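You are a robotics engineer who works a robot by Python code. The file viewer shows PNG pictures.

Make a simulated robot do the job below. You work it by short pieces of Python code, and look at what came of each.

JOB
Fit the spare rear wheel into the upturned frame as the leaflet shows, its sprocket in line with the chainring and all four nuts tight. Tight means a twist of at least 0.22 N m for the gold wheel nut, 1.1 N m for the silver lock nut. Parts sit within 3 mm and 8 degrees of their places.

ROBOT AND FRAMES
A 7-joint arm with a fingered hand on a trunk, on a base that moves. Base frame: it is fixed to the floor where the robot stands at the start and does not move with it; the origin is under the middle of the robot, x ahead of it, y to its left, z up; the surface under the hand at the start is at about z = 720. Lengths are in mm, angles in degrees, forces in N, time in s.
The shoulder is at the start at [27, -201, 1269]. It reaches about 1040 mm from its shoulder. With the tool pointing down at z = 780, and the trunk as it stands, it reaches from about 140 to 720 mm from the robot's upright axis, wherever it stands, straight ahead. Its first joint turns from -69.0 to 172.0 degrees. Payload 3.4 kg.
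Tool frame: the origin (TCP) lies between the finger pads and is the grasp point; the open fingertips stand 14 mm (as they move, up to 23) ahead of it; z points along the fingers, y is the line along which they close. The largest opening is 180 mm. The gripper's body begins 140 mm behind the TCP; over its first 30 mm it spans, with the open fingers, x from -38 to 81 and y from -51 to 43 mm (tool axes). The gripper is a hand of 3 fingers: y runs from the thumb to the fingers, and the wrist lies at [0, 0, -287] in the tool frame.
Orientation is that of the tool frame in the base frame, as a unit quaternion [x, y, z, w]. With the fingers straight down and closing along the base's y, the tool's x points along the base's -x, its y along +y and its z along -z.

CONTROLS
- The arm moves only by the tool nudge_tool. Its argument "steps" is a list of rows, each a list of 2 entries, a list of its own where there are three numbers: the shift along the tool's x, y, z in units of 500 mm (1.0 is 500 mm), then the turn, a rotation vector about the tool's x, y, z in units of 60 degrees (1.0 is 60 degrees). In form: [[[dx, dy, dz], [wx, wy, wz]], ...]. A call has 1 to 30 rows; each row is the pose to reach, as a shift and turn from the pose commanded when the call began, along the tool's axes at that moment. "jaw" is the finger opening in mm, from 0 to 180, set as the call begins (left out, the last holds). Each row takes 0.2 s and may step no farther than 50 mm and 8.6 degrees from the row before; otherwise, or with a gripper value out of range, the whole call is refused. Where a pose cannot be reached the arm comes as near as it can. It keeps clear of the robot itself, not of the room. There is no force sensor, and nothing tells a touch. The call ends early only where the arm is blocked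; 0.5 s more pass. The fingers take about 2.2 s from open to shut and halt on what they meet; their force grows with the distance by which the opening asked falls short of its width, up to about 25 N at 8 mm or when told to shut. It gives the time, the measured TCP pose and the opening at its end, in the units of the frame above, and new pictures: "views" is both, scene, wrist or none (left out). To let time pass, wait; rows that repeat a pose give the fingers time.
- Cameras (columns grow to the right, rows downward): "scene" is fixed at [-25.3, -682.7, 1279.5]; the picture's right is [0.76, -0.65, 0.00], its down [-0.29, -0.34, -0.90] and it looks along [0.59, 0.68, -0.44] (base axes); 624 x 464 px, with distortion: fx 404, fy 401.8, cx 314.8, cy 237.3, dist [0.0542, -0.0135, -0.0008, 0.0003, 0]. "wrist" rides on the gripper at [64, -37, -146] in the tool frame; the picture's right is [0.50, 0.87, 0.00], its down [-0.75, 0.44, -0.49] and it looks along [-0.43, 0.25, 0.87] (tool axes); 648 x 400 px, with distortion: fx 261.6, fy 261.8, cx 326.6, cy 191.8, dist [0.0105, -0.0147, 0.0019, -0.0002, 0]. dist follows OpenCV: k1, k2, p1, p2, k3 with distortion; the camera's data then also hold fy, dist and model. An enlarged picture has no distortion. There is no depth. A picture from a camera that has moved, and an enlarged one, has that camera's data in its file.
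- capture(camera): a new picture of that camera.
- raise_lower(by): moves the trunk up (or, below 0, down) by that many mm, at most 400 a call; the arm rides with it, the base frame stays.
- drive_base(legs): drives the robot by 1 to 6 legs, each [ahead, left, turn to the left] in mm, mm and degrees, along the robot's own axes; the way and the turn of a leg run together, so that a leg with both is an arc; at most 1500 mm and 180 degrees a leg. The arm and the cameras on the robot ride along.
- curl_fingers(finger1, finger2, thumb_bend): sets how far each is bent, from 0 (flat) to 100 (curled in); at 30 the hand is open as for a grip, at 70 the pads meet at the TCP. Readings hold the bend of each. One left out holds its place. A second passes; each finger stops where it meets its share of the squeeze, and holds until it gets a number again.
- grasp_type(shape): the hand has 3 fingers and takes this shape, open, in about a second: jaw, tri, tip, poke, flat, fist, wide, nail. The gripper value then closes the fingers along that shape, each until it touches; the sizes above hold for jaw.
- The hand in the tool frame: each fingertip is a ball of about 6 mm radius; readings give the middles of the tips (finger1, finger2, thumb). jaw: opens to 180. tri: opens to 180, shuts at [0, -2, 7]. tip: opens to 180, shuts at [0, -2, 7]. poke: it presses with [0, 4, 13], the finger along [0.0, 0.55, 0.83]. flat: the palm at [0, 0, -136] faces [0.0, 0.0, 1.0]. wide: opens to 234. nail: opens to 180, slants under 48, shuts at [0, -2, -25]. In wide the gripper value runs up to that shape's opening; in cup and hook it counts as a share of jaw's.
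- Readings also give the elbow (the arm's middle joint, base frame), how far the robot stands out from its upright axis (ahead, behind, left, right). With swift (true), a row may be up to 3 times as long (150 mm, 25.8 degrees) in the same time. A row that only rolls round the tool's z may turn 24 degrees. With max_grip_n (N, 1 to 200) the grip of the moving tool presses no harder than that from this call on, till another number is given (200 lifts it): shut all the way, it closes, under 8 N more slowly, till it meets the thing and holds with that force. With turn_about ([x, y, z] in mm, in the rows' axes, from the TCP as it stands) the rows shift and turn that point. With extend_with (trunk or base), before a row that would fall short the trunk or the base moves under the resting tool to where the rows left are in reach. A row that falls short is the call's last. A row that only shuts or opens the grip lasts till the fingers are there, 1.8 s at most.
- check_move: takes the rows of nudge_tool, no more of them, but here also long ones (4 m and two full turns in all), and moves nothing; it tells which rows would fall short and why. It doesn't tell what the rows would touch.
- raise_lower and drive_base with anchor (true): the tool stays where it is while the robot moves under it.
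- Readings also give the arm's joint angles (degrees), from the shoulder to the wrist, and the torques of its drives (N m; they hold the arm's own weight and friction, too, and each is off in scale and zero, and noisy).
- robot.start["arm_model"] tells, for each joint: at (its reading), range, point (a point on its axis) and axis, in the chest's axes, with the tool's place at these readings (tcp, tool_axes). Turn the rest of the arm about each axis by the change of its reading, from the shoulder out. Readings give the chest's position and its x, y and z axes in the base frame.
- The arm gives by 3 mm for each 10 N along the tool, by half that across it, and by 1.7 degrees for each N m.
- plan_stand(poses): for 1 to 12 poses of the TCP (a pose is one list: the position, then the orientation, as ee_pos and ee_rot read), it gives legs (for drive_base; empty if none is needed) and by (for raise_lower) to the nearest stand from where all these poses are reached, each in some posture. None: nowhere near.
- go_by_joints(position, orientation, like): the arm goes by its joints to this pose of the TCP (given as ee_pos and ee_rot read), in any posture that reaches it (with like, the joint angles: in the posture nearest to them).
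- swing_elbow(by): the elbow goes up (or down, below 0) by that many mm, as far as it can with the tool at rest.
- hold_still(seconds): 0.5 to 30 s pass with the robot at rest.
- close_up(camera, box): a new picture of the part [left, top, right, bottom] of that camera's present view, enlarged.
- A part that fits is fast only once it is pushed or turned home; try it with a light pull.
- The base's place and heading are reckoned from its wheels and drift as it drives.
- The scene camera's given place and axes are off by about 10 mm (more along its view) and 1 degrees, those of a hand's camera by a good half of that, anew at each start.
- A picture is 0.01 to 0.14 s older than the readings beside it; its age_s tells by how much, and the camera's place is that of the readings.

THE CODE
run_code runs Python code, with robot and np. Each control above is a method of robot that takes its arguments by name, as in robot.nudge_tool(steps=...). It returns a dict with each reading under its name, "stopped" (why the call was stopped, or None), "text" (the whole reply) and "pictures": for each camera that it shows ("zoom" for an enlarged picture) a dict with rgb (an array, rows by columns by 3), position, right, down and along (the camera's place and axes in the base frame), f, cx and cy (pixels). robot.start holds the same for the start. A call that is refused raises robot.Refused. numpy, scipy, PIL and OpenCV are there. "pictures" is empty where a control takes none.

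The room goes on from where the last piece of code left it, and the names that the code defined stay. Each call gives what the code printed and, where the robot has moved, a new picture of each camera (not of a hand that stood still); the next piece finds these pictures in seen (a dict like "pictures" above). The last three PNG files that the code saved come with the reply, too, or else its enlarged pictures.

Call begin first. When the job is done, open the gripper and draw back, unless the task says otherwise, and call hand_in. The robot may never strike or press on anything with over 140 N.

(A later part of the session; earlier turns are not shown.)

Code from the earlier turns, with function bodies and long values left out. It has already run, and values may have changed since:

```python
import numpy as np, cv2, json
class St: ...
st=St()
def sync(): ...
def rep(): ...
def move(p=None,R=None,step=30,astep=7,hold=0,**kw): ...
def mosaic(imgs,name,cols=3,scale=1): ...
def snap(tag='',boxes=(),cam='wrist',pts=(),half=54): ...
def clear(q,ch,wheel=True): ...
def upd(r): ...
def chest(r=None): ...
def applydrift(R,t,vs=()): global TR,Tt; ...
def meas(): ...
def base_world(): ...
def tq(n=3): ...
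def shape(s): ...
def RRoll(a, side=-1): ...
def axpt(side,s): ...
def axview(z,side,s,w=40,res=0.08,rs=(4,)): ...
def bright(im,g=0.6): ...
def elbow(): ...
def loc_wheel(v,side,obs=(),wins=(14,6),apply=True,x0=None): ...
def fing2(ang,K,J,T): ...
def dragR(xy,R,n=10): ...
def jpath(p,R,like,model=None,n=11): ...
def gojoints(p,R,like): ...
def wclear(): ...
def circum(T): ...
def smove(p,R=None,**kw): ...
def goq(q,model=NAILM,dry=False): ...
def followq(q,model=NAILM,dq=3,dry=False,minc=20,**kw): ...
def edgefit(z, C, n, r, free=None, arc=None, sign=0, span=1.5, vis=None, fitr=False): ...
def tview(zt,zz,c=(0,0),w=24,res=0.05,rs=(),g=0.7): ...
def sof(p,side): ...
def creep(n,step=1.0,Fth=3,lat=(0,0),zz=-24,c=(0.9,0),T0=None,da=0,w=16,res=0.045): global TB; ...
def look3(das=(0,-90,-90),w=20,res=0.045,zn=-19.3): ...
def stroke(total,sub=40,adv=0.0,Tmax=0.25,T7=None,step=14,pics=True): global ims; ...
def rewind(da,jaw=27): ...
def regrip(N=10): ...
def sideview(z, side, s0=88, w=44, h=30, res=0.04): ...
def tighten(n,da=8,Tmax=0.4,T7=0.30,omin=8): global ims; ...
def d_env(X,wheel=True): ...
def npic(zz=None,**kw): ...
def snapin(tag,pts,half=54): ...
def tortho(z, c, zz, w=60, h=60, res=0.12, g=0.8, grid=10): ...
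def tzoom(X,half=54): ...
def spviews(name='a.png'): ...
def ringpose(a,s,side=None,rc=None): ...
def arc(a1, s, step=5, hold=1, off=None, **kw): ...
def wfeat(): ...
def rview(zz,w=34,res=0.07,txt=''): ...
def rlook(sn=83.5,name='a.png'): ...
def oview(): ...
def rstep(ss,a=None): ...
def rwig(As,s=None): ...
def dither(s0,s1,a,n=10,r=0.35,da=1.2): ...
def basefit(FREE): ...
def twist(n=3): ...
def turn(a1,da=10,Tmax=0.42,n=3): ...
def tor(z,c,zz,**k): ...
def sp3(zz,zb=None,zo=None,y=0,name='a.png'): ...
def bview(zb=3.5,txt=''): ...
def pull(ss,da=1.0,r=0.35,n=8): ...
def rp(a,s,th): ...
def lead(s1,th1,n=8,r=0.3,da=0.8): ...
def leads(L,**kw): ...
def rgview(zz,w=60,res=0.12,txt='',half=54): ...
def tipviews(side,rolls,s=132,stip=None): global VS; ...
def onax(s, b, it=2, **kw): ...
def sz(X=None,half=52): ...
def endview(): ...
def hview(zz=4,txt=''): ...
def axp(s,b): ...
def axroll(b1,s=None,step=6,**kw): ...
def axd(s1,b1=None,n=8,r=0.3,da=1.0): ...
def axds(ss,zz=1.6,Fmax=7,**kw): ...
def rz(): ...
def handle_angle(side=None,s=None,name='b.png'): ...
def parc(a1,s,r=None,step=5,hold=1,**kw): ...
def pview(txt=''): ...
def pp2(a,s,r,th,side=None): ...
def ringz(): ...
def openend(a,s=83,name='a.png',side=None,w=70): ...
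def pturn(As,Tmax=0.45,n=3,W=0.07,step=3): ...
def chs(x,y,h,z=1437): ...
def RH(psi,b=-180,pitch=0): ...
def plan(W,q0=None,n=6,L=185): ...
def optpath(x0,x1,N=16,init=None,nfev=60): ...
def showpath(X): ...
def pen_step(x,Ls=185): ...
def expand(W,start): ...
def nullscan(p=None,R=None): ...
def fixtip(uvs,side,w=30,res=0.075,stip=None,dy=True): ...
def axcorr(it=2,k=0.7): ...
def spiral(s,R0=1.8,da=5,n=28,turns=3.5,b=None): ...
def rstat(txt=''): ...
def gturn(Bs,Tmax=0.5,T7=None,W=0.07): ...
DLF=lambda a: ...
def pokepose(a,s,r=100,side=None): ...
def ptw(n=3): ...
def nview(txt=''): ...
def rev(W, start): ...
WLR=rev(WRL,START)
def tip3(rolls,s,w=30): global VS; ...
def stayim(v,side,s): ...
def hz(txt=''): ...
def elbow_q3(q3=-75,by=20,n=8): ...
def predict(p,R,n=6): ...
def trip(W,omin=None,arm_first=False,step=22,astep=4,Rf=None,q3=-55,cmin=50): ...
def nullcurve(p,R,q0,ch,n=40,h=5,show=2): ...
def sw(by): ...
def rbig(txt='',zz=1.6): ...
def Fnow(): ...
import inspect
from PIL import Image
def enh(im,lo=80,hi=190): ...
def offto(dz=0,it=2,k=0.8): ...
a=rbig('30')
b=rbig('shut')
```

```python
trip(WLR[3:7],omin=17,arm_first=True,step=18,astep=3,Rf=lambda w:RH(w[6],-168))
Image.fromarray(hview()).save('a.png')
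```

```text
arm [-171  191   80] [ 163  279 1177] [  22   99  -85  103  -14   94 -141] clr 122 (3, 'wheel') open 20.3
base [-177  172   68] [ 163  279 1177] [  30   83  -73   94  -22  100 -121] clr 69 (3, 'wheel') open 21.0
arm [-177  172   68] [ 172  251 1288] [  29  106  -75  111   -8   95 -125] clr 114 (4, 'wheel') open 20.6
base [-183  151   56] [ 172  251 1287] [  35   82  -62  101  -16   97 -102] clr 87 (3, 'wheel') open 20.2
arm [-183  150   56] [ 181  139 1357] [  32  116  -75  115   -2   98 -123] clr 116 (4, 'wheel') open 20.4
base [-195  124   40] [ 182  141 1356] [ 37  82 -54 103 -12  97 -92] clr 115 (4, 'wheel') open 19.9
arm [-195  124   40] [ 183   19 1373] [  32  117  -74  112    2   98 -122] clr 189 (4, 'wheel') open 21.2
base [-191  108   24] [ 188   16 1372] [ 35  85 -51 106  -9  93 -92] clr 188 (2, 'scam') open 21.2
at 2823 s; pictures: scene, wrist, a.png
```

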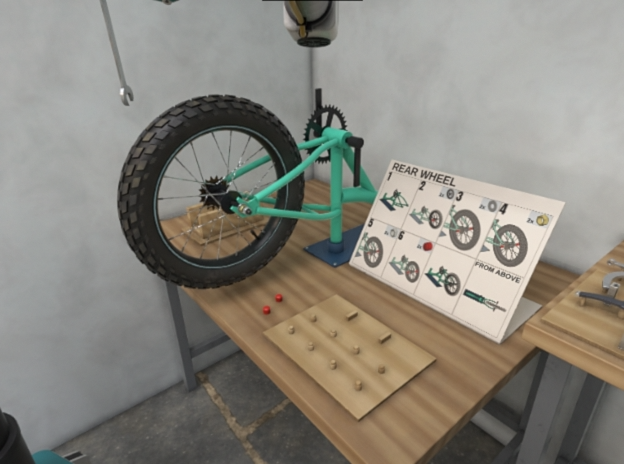

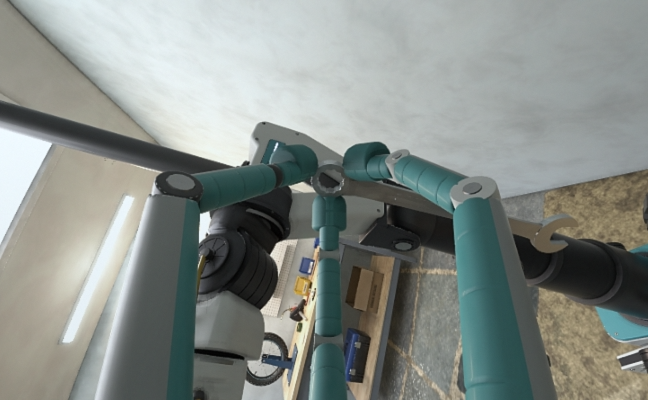

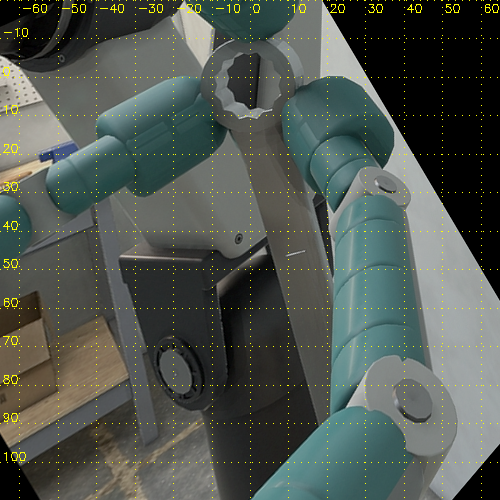

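```python
trip(WLR[7:],omin=17,arm_first=True,step=18,astep=3,Rf=lambda w:RH(w[6],-168))
upd(robot.raise_lower(by=-150)); sync(); rep(); SIDE=-1; STL=104.2
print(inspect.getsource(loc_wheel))
v=snap('R'); print(loc_wheel(v,-1,wins=(20,10,6)))
```

```text
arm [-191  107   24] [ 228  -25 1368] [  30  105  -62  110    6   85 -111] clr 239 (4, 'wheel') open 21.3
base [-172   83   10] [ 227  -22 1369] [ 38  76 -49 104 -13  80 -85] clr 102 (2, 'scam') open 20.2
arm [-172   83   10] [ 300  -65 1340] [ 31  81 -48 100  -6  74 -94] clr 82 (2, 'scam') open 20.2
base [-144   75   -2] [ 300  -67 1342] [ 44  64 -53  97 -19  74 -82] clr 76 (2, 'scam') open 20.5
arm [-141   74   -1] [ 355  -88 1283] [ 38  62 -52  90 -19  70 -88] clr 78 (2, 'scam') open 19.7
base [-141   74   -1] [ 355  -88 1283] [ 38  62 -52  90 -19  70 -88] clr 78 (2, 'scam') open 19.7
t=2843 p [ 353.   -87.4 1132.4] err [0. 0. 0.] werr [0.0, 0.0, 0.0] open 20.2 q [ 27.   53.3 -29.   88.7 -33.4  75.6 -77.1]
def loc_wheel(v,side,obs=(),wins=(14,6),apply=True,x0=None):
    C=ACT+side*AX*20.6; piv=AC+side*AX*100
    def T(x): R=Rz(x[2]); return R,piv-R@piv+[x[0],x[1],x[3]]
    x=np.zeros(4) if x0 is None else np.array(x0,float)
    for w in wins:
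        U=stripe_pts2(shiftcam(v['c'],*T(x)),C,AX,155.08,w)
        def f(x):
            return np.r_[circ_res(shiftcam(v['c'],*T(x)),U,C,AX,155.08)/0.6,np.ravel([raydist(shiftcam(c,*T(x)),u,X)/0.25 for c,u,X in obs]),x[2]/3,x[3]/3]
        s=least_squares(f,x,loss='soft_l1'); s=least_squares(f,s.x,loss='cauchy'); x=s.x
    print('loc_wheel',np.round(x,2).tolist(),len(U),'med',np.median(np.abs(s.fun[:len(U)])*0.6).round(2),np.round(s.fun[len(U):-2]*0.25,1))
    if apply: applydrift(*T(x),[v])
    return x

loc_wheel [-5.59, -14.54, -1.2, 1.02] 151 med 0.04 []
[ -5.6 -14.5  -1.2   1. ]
at 2843 s; pictures: scene, wrist
```

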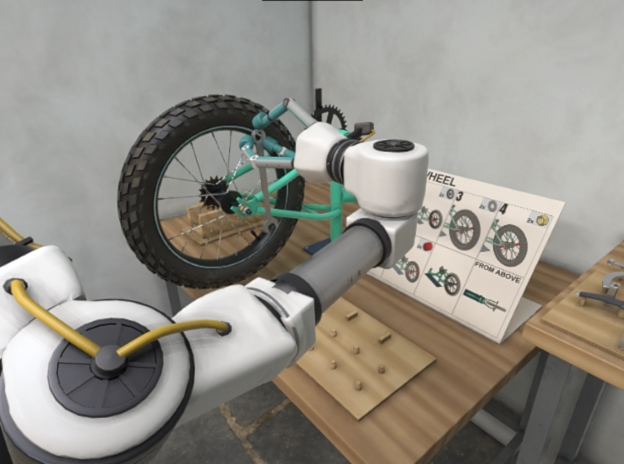

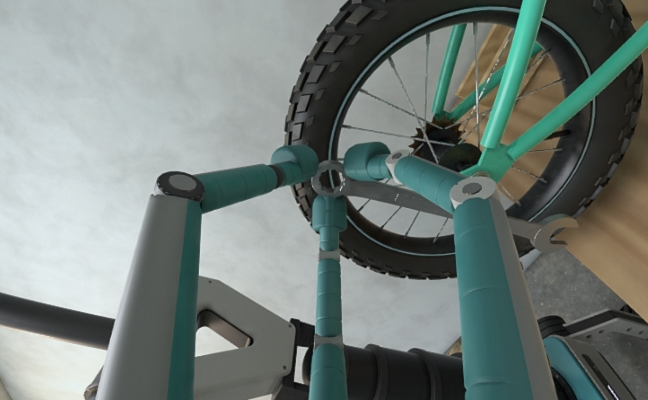

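```python
print(base_world(), clear(st.q,chest()), elbow(), st.p, axpt(-1,145))
upd(robot.raise_lower(by=-143)); sync(); rep(); print(clear(st.q,chest()), elbow(), chest()[0] if isinstance(chest(),tuple) else chest())
st.off=np.zeros(3); print(predict(axpt(-1,140),RRoll(-168,-1)))
```

```text
(np.float64(-144.13189300109002), np.float64(69.30982576880598), np.float64(-2.206089801141742)) (np.float64(88.03506822554348), (2, 'scam')) [ -12.1 -437.9 1081.3] [ 346.2 -102.  1133.4] [352.8 -73.7 969.7]
t=2845 p [ 347.4 -103.3  991.7] err [0. 0. 0.] werr [0.0, 0.0, 0.0] open 20.2 q [ 23.8  49.1 -15.7  93.5 -40.4  78.4 -71. ]
(np.float64(98.39175070802682), (2, 'scam')) [ -10.  -425.   908.3] [-108.2   59.6 1145.6]
((np.float64(102.07085439032255), (2, 'scam')), array([ 25. ,  45.6, -19. ,  92.5, -43.2,  76.4, -72.1]), np.float64(0.0003233591300968716))
at 2845 s; pictures: scene, wrist
```

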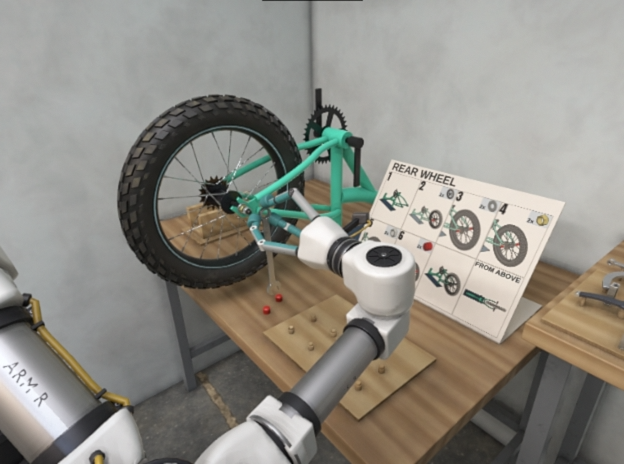

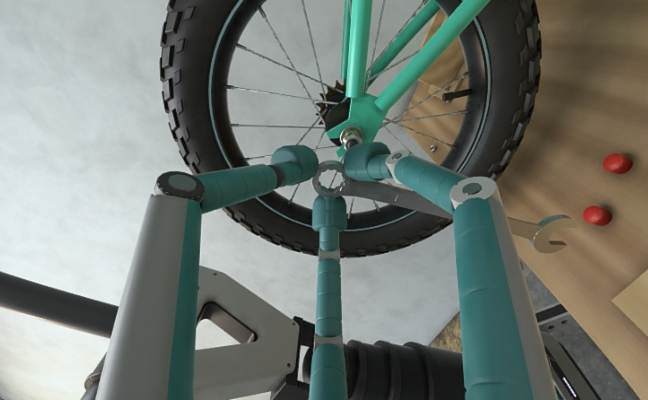

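```python
p,R=axp(150,-168); smove(p,R,step=12,astep=3,hold=1); st.s,st.b=150,-168
VS=[]
for b in (-195,-140):
    axroll(b,128,step=5); VS.append(snap('tip',pts=[axpt(SIDE,95)],half=40)); print(st.q.round(0),st.fail,(meas()[0]-axpt(SIDE,128)).round(1),st.r['opening'])
axroll(-165,128,step=5); VS.append(snap('tip',pts=[axpt(SIDE,95)],half=40))
mosaic([bright(axview(v['zc'][0],SIDE,STL+2,w=30,res=0.075),0.6) for v in VS]+[bright(axview(v['zc'][0],SIDE,97,w=30,res=0.075,rs=(7,)),0.6) for v in VS],'a.png',3,1)
Image.fromarray(hview()).save('b.png')
```

```text
t=2846 p [352.1 -78.3 968.6] err [-0.6  0.4 -1.1] werr [-0.24, -0.23, -0.08] open 21.2 q [ 24.1  46.4 -18.1  93.  -42.9  76.8 -72.5]
  clear 111 (2, 'scam') elbow [  -3. -410.  892.]
[ 24.  41. -14.  94. -49.  78. -95.] False [-1.3  0.7 -3.4] 20.7
[ 26.  49. -25.  95. -40.  72. -47.] False [-0.3  0.8 -2. ] 19.6
at 2853 s; pictures: scene, wrist, a.png, b.png
```

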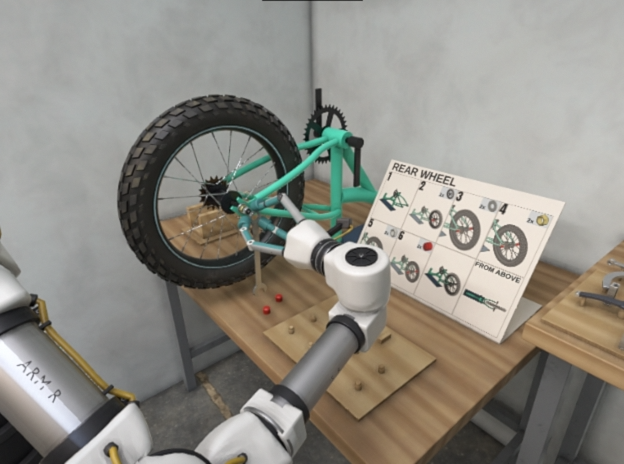

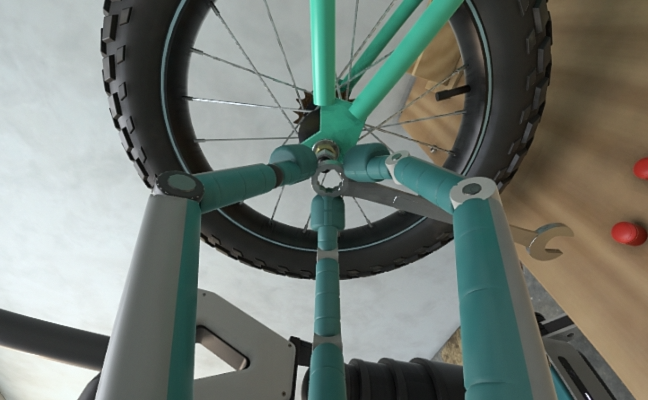

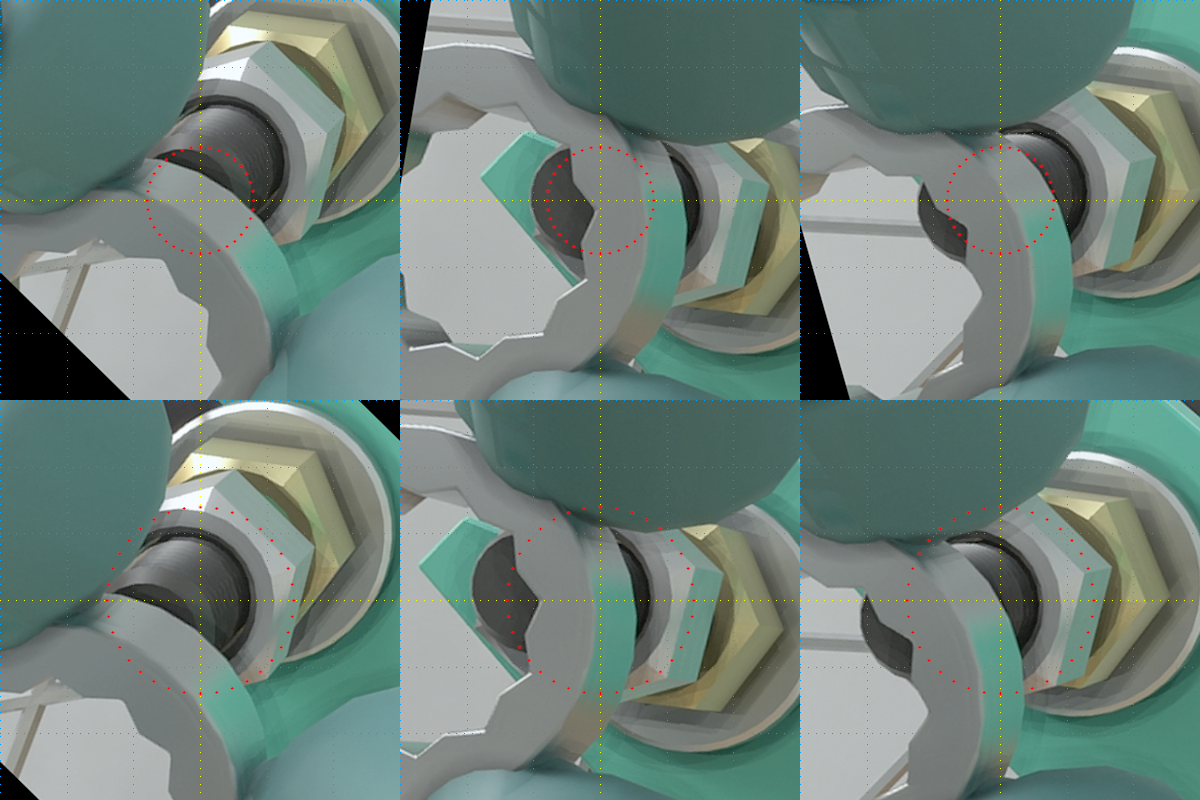

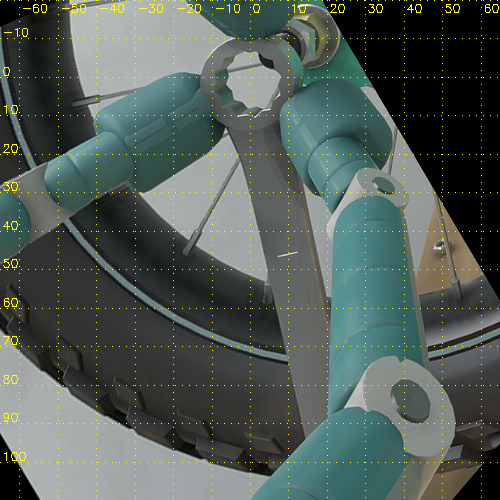

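```python
VS=[]
for b,s in ((-165,152),(-185,152)):
    axroll(b,s,step=5); VS.append(snap('tip',pts=[axpt(SIDE,95)],half=32))
axroll(-170,152,step=5)
print(st.r['fingertips'],st.r['opening'])
mosaic([bright(axview(v['zc'][0],SIDE,STL+2,w=30,res=0.075),0.6) for v in VS]+[bright(axview(v['zc'][0],SIDE,97,w=30,res=0.075,rs=(7,)),0.6) for v in VS],'a.png',2,1)
mosaic([rbig(),cv2.resize(hview(),(654,654))],'b.png',2,1)
```

```text
[[14.2, 7.8, 7.2], [-13.3, 7.5, 7.2], [-0.3, -15.4, 6.6]] 19.9
at 2858 s; pictures: scene, wrist, a.png, b.png
```

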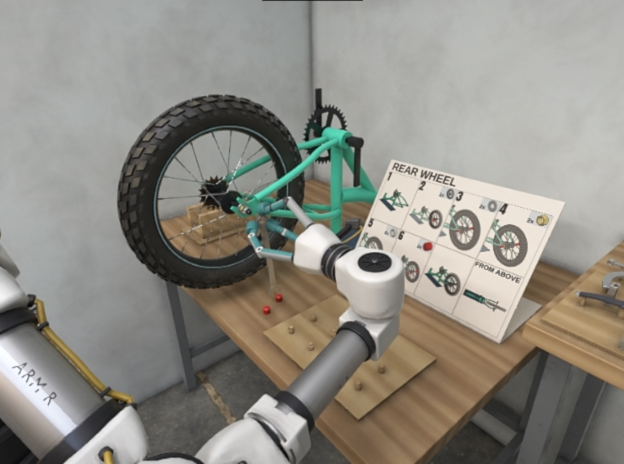

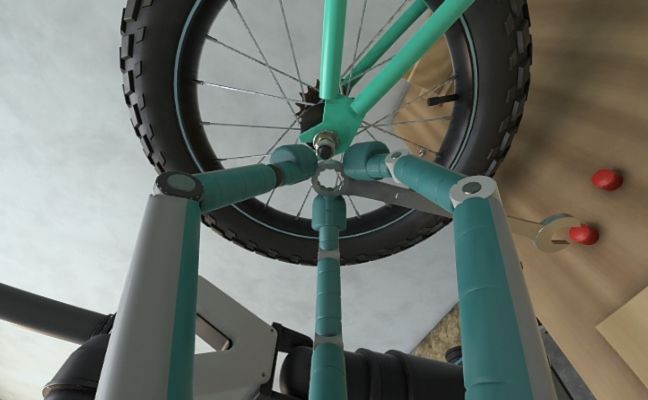

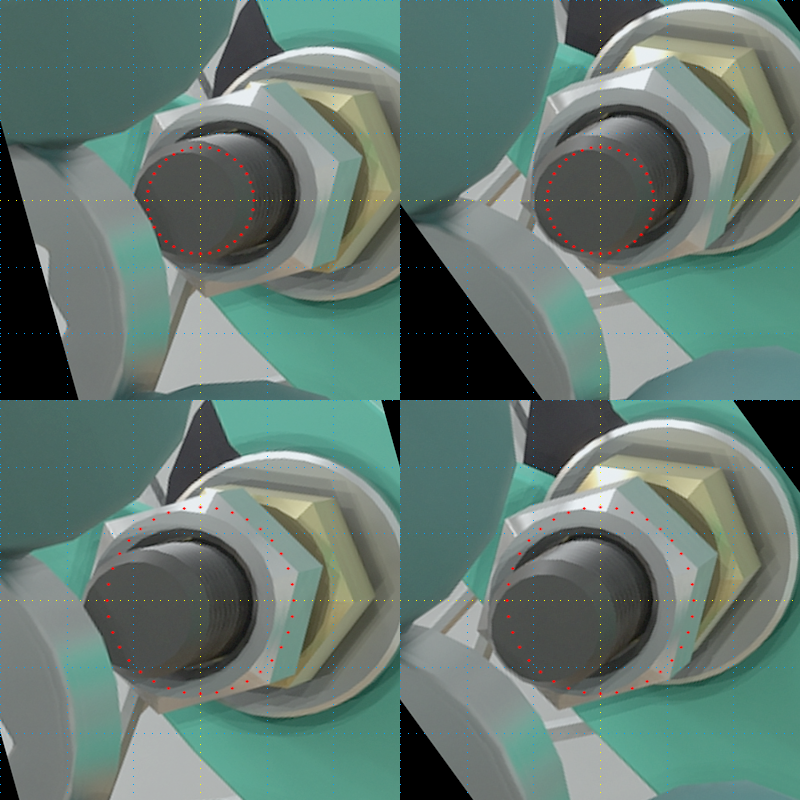

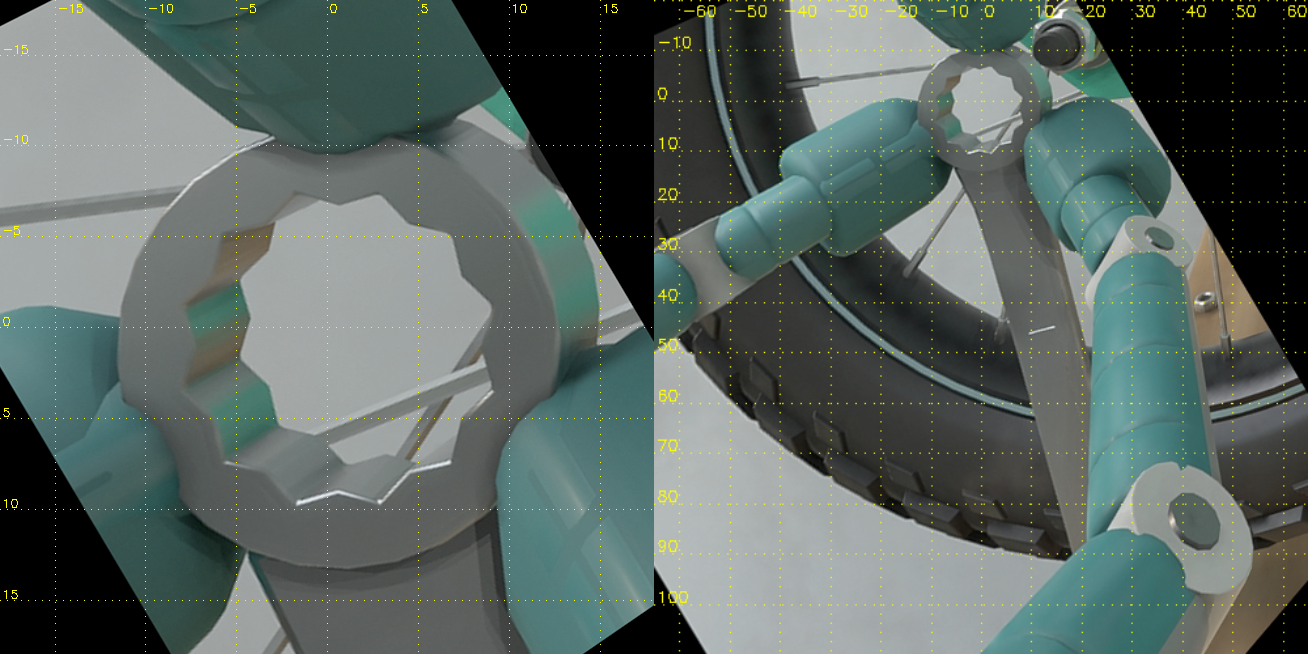

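```python
applydrift(np.eye(3),np.array([1.2,0,-0.2]),VS)
st.off=np.array([0.5,-0.7,2.5]); axroll(-157,125,step=5); offto(0)
axroll(-157,118); TB=tq(3); A=[rstat('a')]
axroll(-157,113); A.append(rstat('b')); axroll(-157,109); A.append(rstat('c'))
mosaic(A,'a.png',3,1); mosaic([rbig(zz=8.6),cv2.resize(hview(),(654,654))],'b.png',2,1)
```

```text
err [ 0.1  0.9 -0.2] off [1.3 0.8 2.7]
a s 117.0 cmd 118 F -0.5 [0. 0. 0.] [-0.3  0.2 -3.3] 20.4
b s 113.1 cmd 113 F 0.8 [ 0. -0.  0.] [ 0.  -0.9 -2. ] 20.4
c s 108.6 cmd 109 F 0.8 [ 0. -0.  0.] [-1.6 -0.4 -2.1] 20.4
at 2866 s; pictures: scene, wrist, a.png, b.png
```

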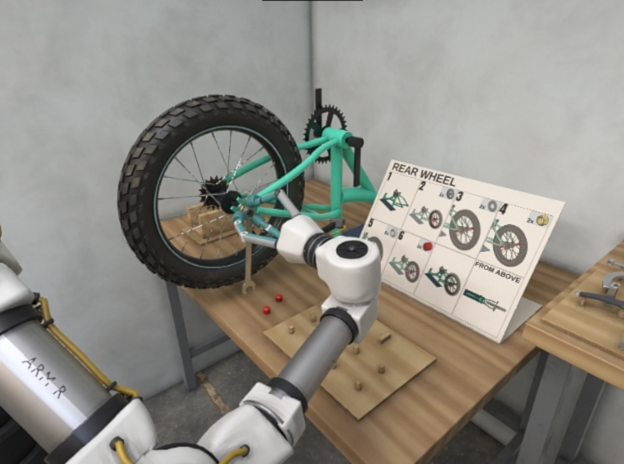

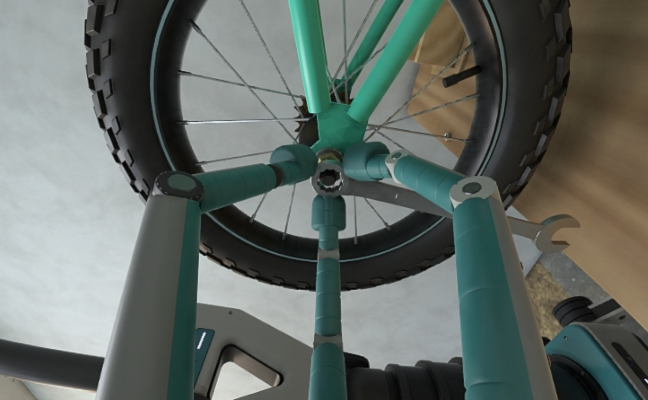

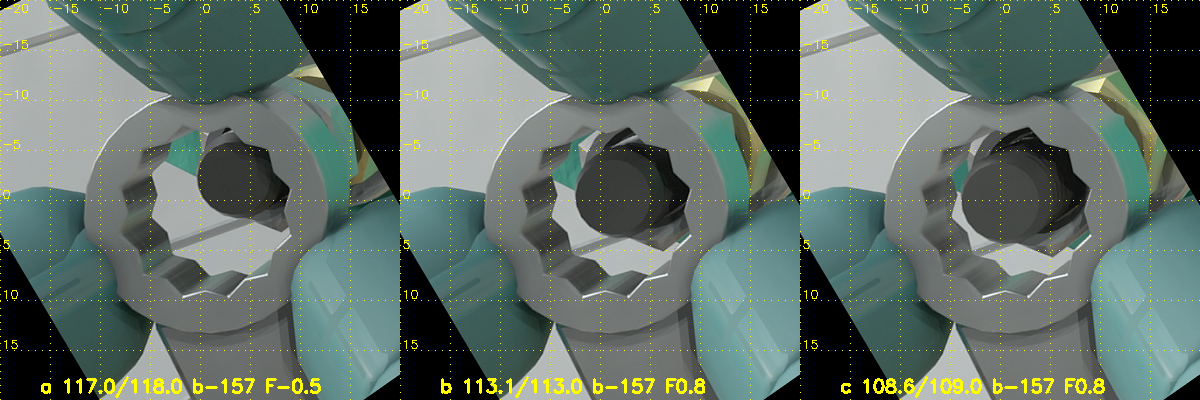

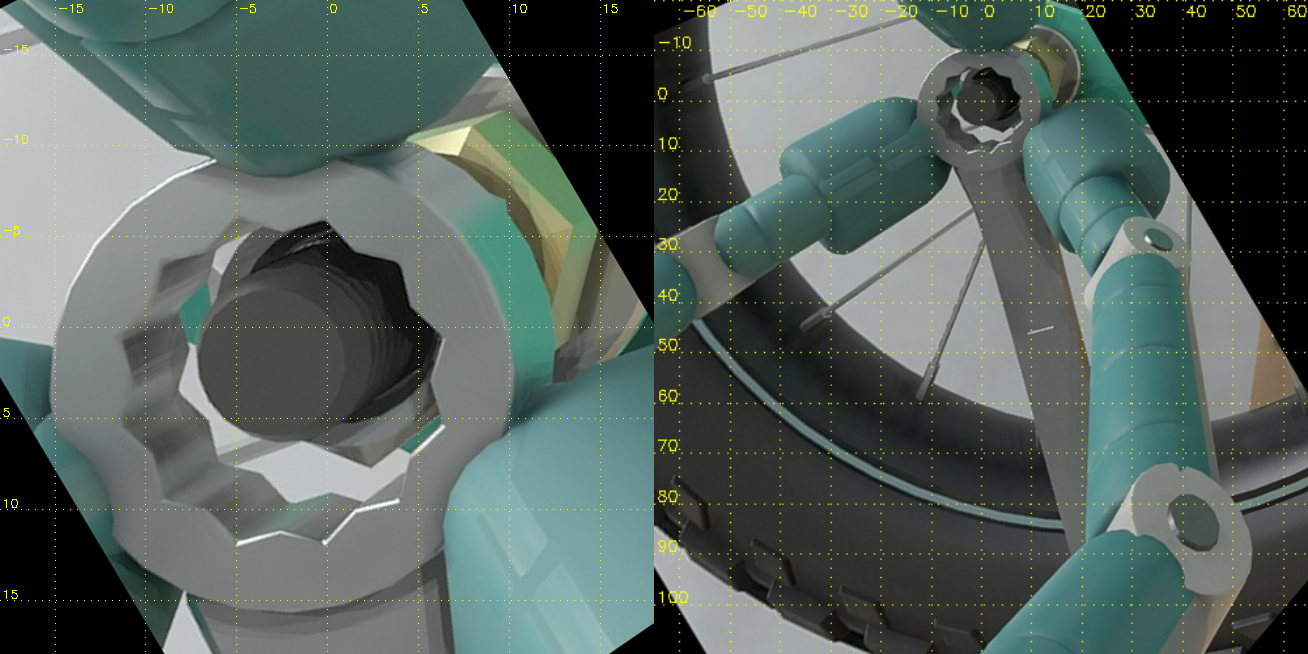

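```python
RC=np.array([0.6,0.9,0]); axroll(-157,108.5); TB=tq(3)
axds([107,(105.5,-156),(104,-155),(102.5,-154),(101,-154)],Fmax=4.5)
```

```text
106.1 F 2.8 [-0.   0.1 -0. ] [[14.2, 9.1, 6.7], [-13.5, 8.3, 7.6], [-0.3, -15.4, 6.6]] 20.5 [-0.2  0.1 -1.4]
105.7 F 3.5 [-0.3  0.3  0.1] [[14.2, 8.0, 6.9], [-13.5, 8.3, 7.6], [-0.3, -15.4, 6.6]] 21.1 [-1.  -1.  -2.2]
104.3 F -0.2 [-0.3 -0.2  0. ] [[14.2, 8.0, 6.9], [-13.0, 9.1, 6.6], [-0.3, -15.4, 6.6]] 21.1 [-0.9 -1.1 -2.1]
102.5 F 0.5 [ 0.5 -0.   0. ] [[14.2, 8.0, 6.9], [-13.0, 9.1, 6.6], [0.2, -13.8, 6.4]] 20.6 [-1.3 -0.8 -1.9]
100.8 F -0.4 [ 0.1 -0.1  0.1] [[14.2, 8.0, 6.9], [-13.1, 7.7, 7.7], [0.4, -14.9, 7.7]] 21.4 [-1.  -0.6 -2.4]
at 2878 s; pictures: scene, wrist, a.png
```

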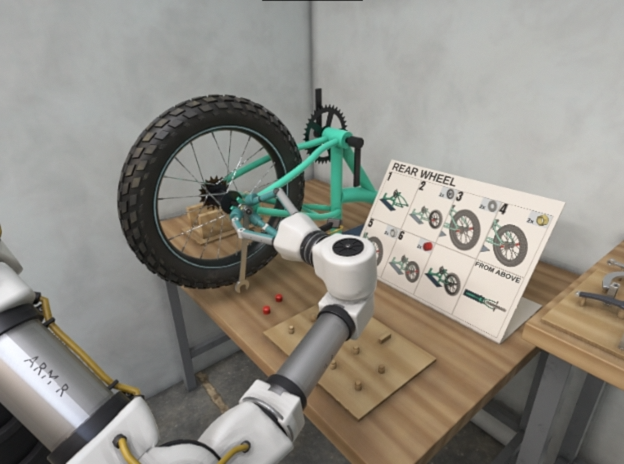

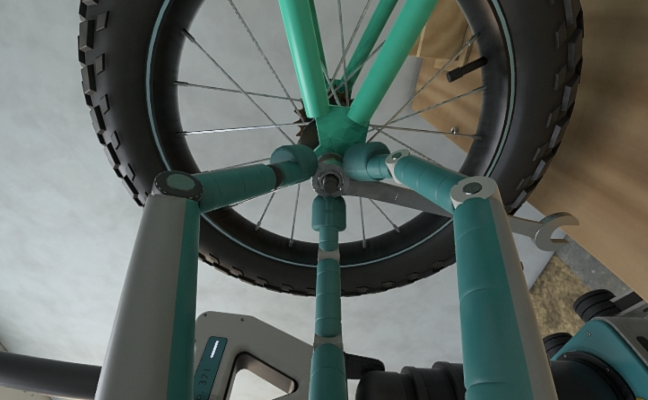

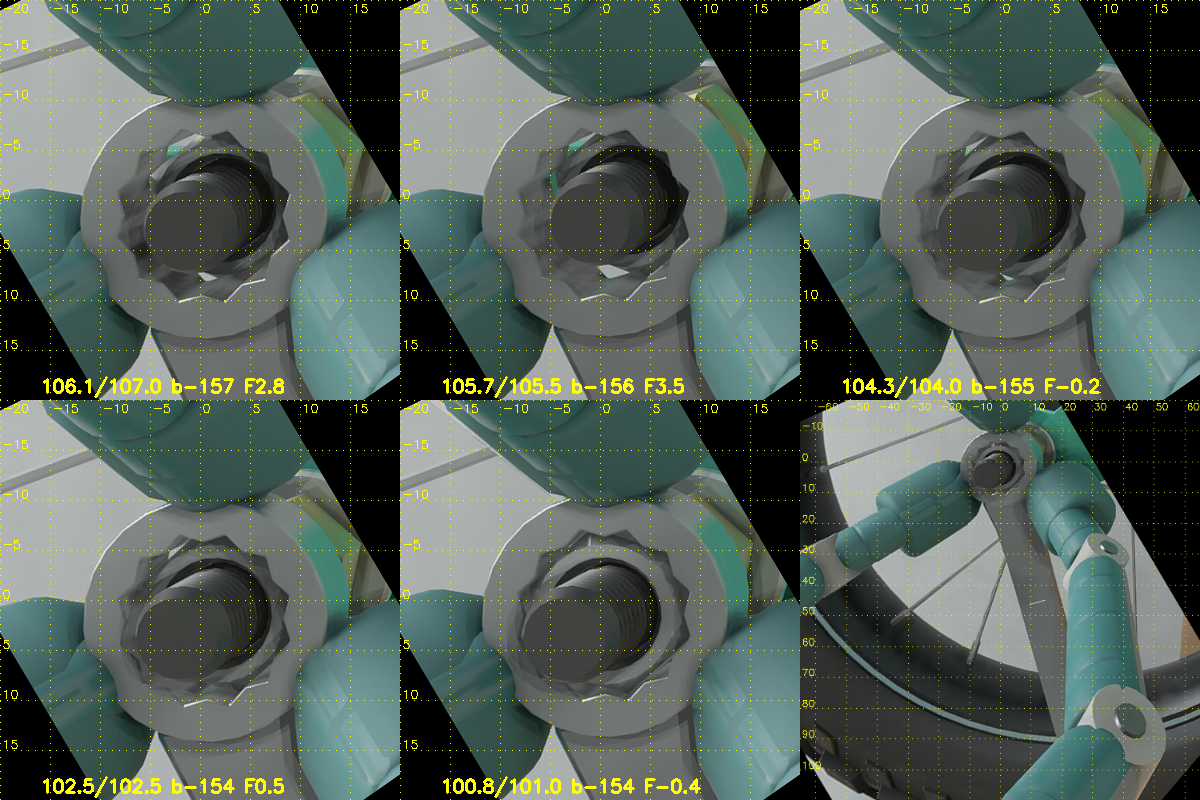

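```python
axds([99.7,98.7],Fmax=4.5,da=0.5)
mosaic([rbig(),cv2.resize(sz(axpt(-1,90),18),(880,654))],'b.png',2,1)
```

```text
100.1 F 1.4 [ 0.1  0.1 -0. ] [[14.2, 8.0, 6.9], [-13.1, 7.7, 7.7], [0.4, -14.9, 7.7]] 20.3 [-0.1 -1.2 -0.4]
98.7 F 2.4 [-0.2  0.   0. ] [[14.2, 8.0, 6.9], [-13.1, 7.7, 7.7], [0.4, -14.9, 7.7]] 19.5 [-0.7 -0.8 -1.6]
at 2882 s; pictures: scene, wrist, a.png, b.png
```

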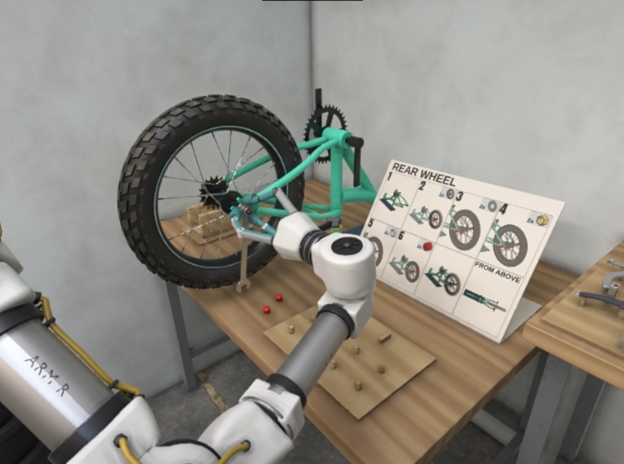

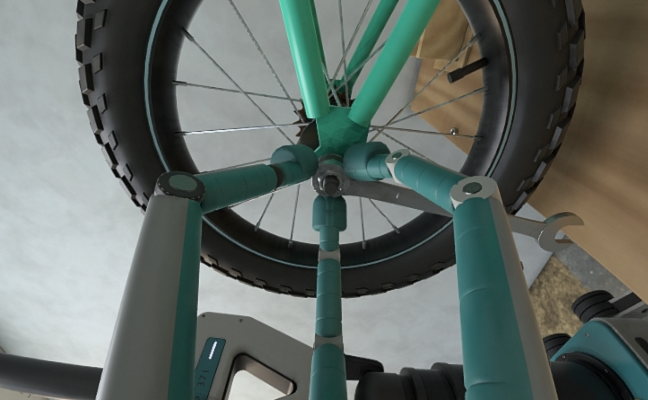

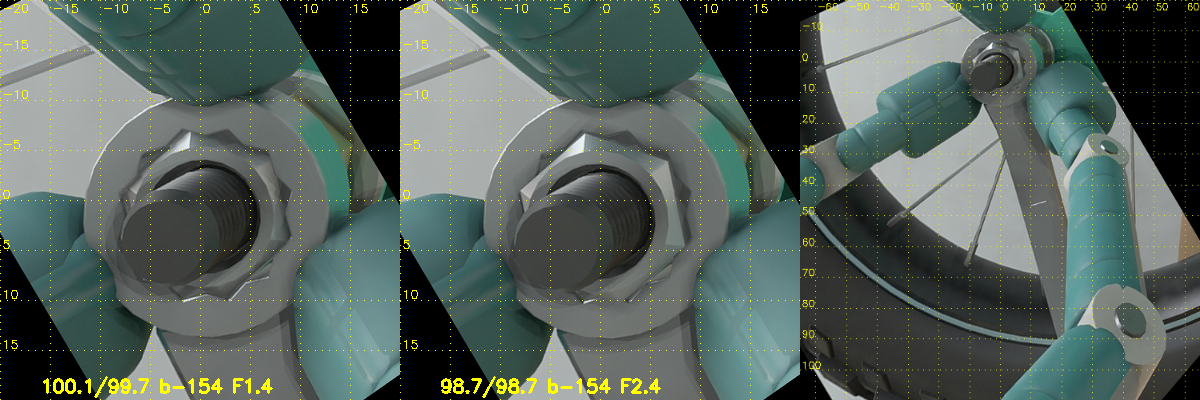

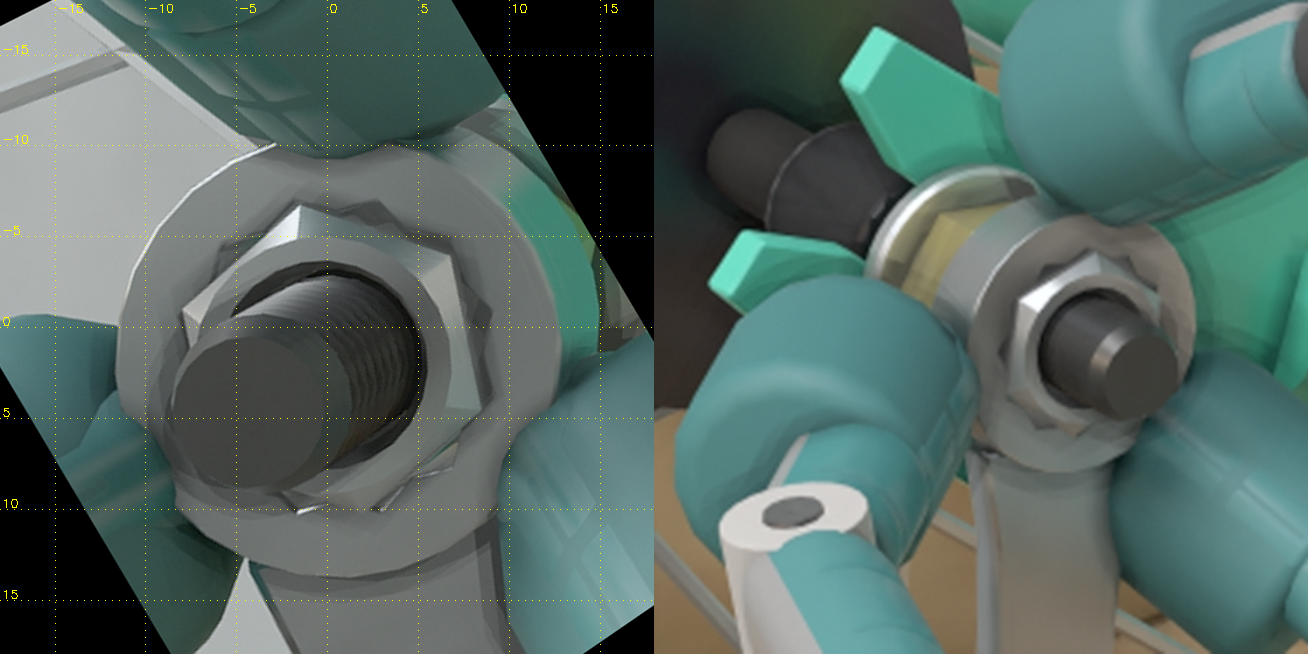

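```python
move(jaw=30,hold=4,verbose=False); a=rbig('30'); move(jaw=50,hold=4,verbose=False); upd(robot.hold_still(seconds=1.5)); b=rbig('50')
mosaic([a,b],'a.png',2,1)
```

```text
at 2887 s; pictures: scene, wrist, a.png
```

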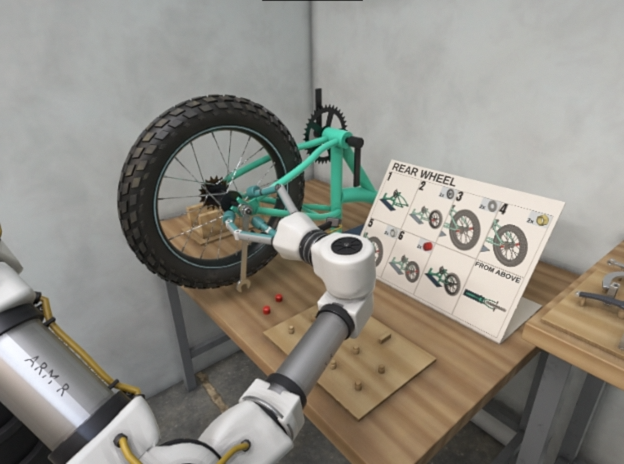

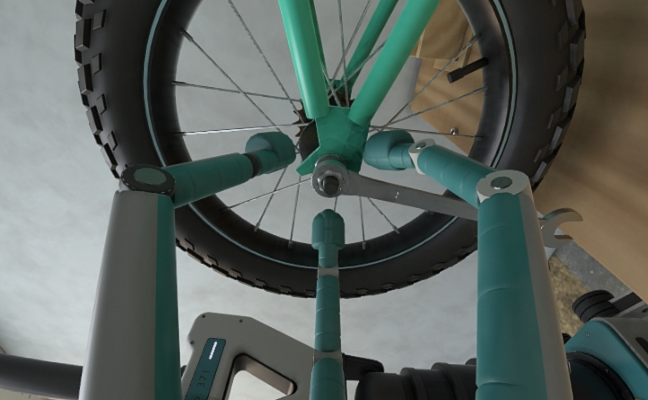

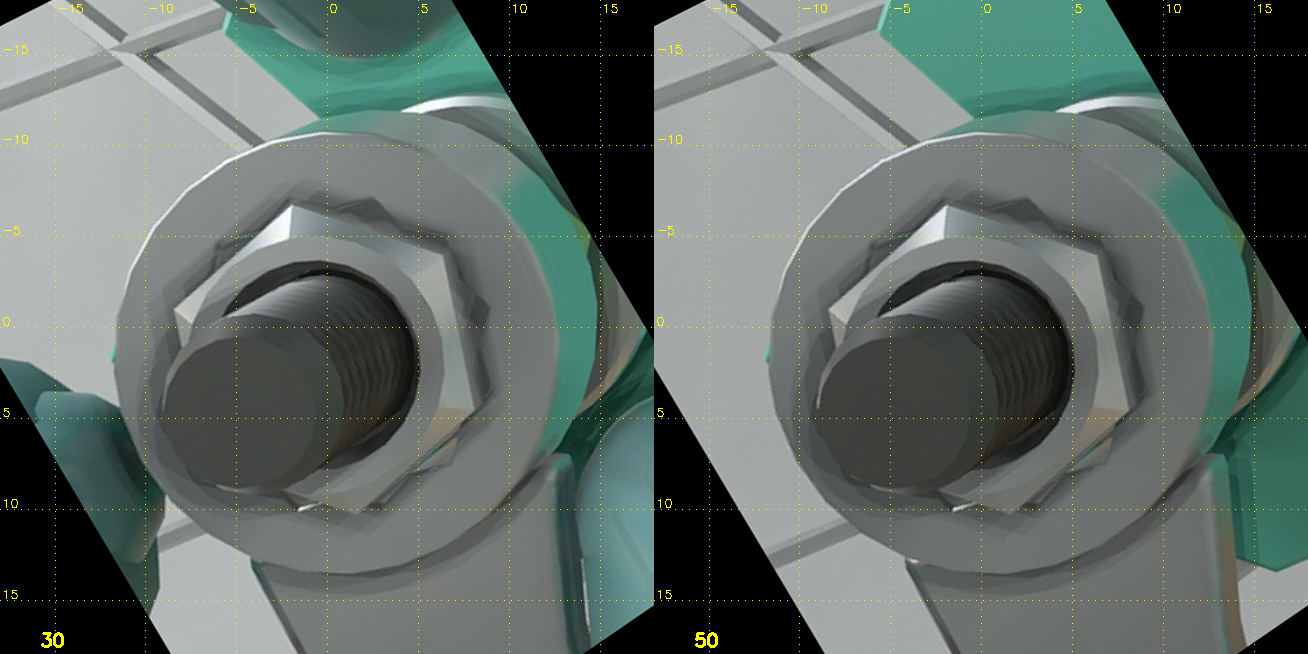

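```python
axroll(-154,165,step=5); handle_angle(s=90.3,name='b.png')
shape('poke'); print(st.r['fingertips'])
A=[]
for c in (88,80,84):
    shape('poke'); r=upd(robot.curl_fingers(finger1=c,finger2=c)); upd(robot.hold_still(seconds=1.5)); print(c,st.r['fingertips'],{k:v for k,v in st.r.items() if 'bend' in k})
    A.append(sz(st.p,30))
mosaic(A,'a.png',3,0.8); print(st.r['text'])
```

```text
[[12.1, 6.3, -39.8], [-12.5, 6.8, -40.2], [0.0, 2.6, 7.1]]
88 [[4.9, 1.6, -19.0], [-4.1, 1.3, -19.9], [0.3, -0.3, 6.9]] {'bend': [74.0, 74.0, 70.0]}
80 [[3.7, 0.1, -19.8], [-5.2, 1.3, -18.8], [0.3, -0.3, 6.9]] {'bend': [74.0, 74.0, 70.0]}
84 [[5.3, 2.3, -19.3], [-3.7, 0.3, -18.9], [0.3, -0.3, 6.9]] {'bend': [74.0, 74.0, 70.0]}
time_s: 2903.0
ee_pos: [346.9, -90.5, 971.3]
ee_rot: [0.69, -0.166, -0.151, -0.688]
opening: 12.0
shape: fingers
bend: [74.0, 74.0, 70.0]
fingertips: [[5.3, 2.3, -19.3], [-3.7, 0.3, -18.9], [0.3, -0.3, 6.9]]
joint angles: [24.8, 48.9, -19.2, 92.0, -40.4, 77.7, -59.8]
joint torques: [14.69, 10.56, 7.21, 2.77, 0.59, -0.23, 0.3]
elbow: [-9.0, -417.7, 905.1]
trunk travel left (down, up): [-250.0, 292.0]
robot x, y, heading: [-147.6, 74.3, -2.5]
stands out: [609.0, 279.0, 264.0, 569.0]
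chest position: [-111.6, 64.6, 1145.5]
chest axes: [[0.9911, -0.0485, -0.1242], [0.0495, 0.9988, 0.0052], [0.1237, -0.0113, 0.9922]]
at 2903 s; pictures: scene, wrist, b.png, a.png
```

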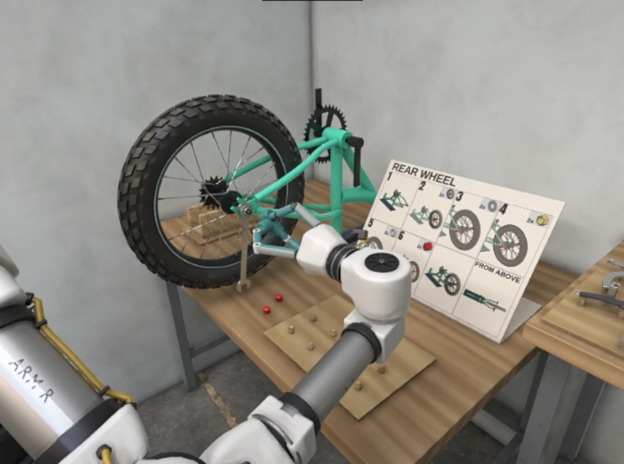

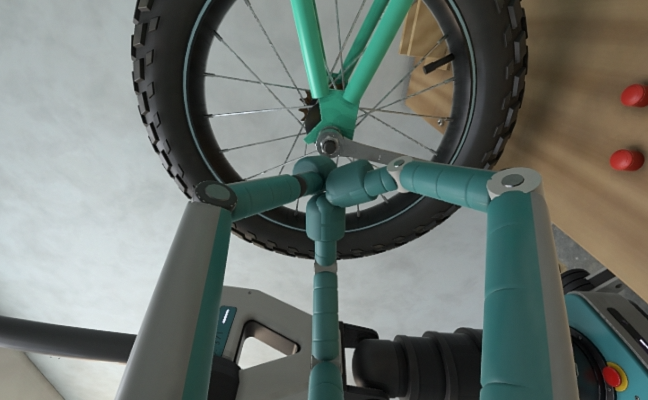

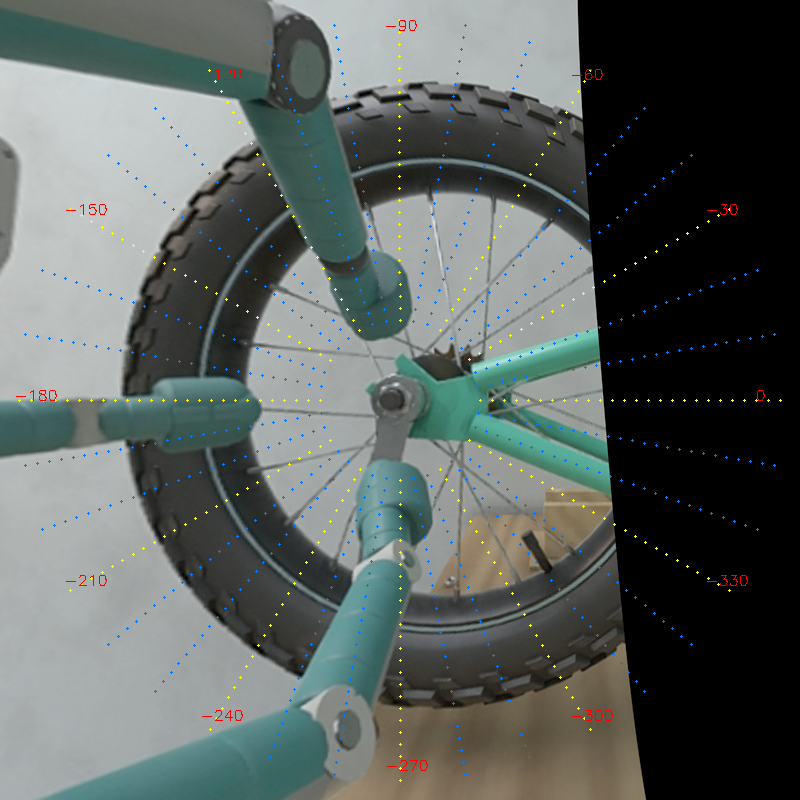

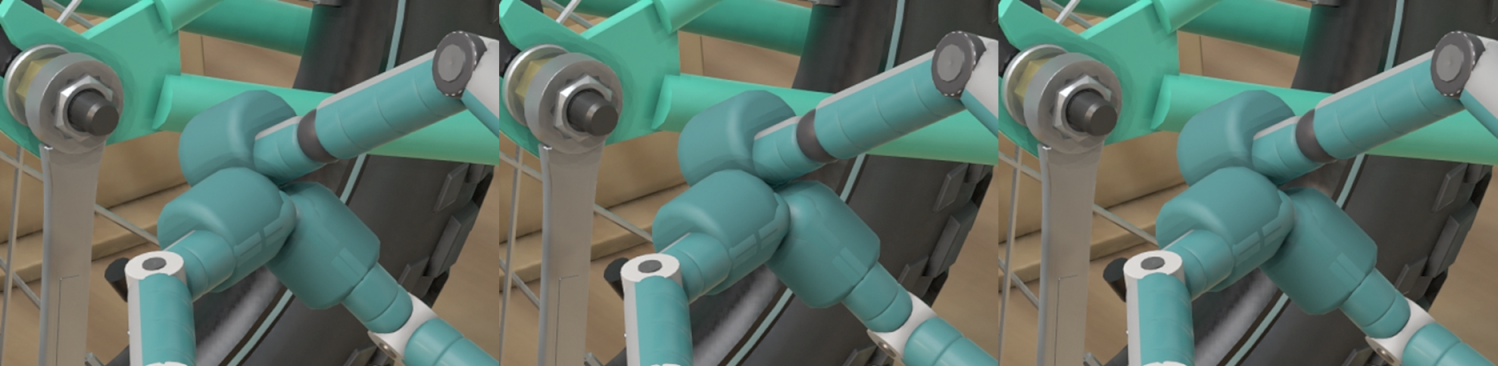

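```python
def cf(**k):
    upd(robot.curl_fingers(**k)); upd(robot.hold_still(seconds=1.5)); print(k,st.r['fingertips'],st.r.get('bend'))
cf(finger1=80,finger2=80); cf(finger1=76,finger2=76); cf(finger1=72,finger2=72)
shape('jaw'); move(jaw=0,hold=10,verbose=False); print(st.r['fingertips'])
cf(finger1=75,finger2=75,thumb_bend=66); cf(finger1=80,finger2=80); cf(finger1=84,finger2=84); cf(thumb_bend=70)
```

```text
{'finger1': 80, 'finger2': 80} [[4.0, 1.6, -4.9], [-4.8, -1.0, -5.0], [0.8, -2.4, 8.1]] [72.0, 72.0, 70.0]
{'finger1': 76, 'finger2': 76} [[3.5, 1.6, 0.0], [-4.6, -0.7, -0.4], [0.0, -3.8, 9.1]] [72.0, 72.0, 70.0]
{'finger1': 72, 'finger2': 72} [[4.6, 1.1, 5.8], [-5.6, -0.2, 3.8], [0.6, -5.4, 9.8]] [71.0, 71.0, 70.0]
[[5.0, 2.6, 7.0], [-2.1, 2.6, 8.5], [0.0, -3.3, 7.4]]
{'finger1': 75, 'finger2': 75, 'thumb_bend': 66} [[4.3, -1.5, 5.5], [-3.9, -0.3, 5.9], [0.4, -16.6, 6.5]] [71.0, 71.0, 66.0]
{'finger1': 80, 'finger2': 80} [[4.4, -2.4, 4.9], [-4.4, -1.2, 4.6], [0.4, -16.6, 6.5]] [71.0, 71.0, 66.0]
{'finger1': 84, 'finger2': 84} [[4.4, -2.4, 4.9], [-4.4, -1.2, 4.6], [0.4, -16.6, 6.5]] [71.0, 71.0, 66.0]
{'thumb_bend': 70} [[3.7, -0.5, 5.3], [-4.9, -1.0, 5.1], [0.1, -10.1, 8.1]] [71.0, 71.0, 69.0]
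at 2929 s; pictures: scene, wrist
```

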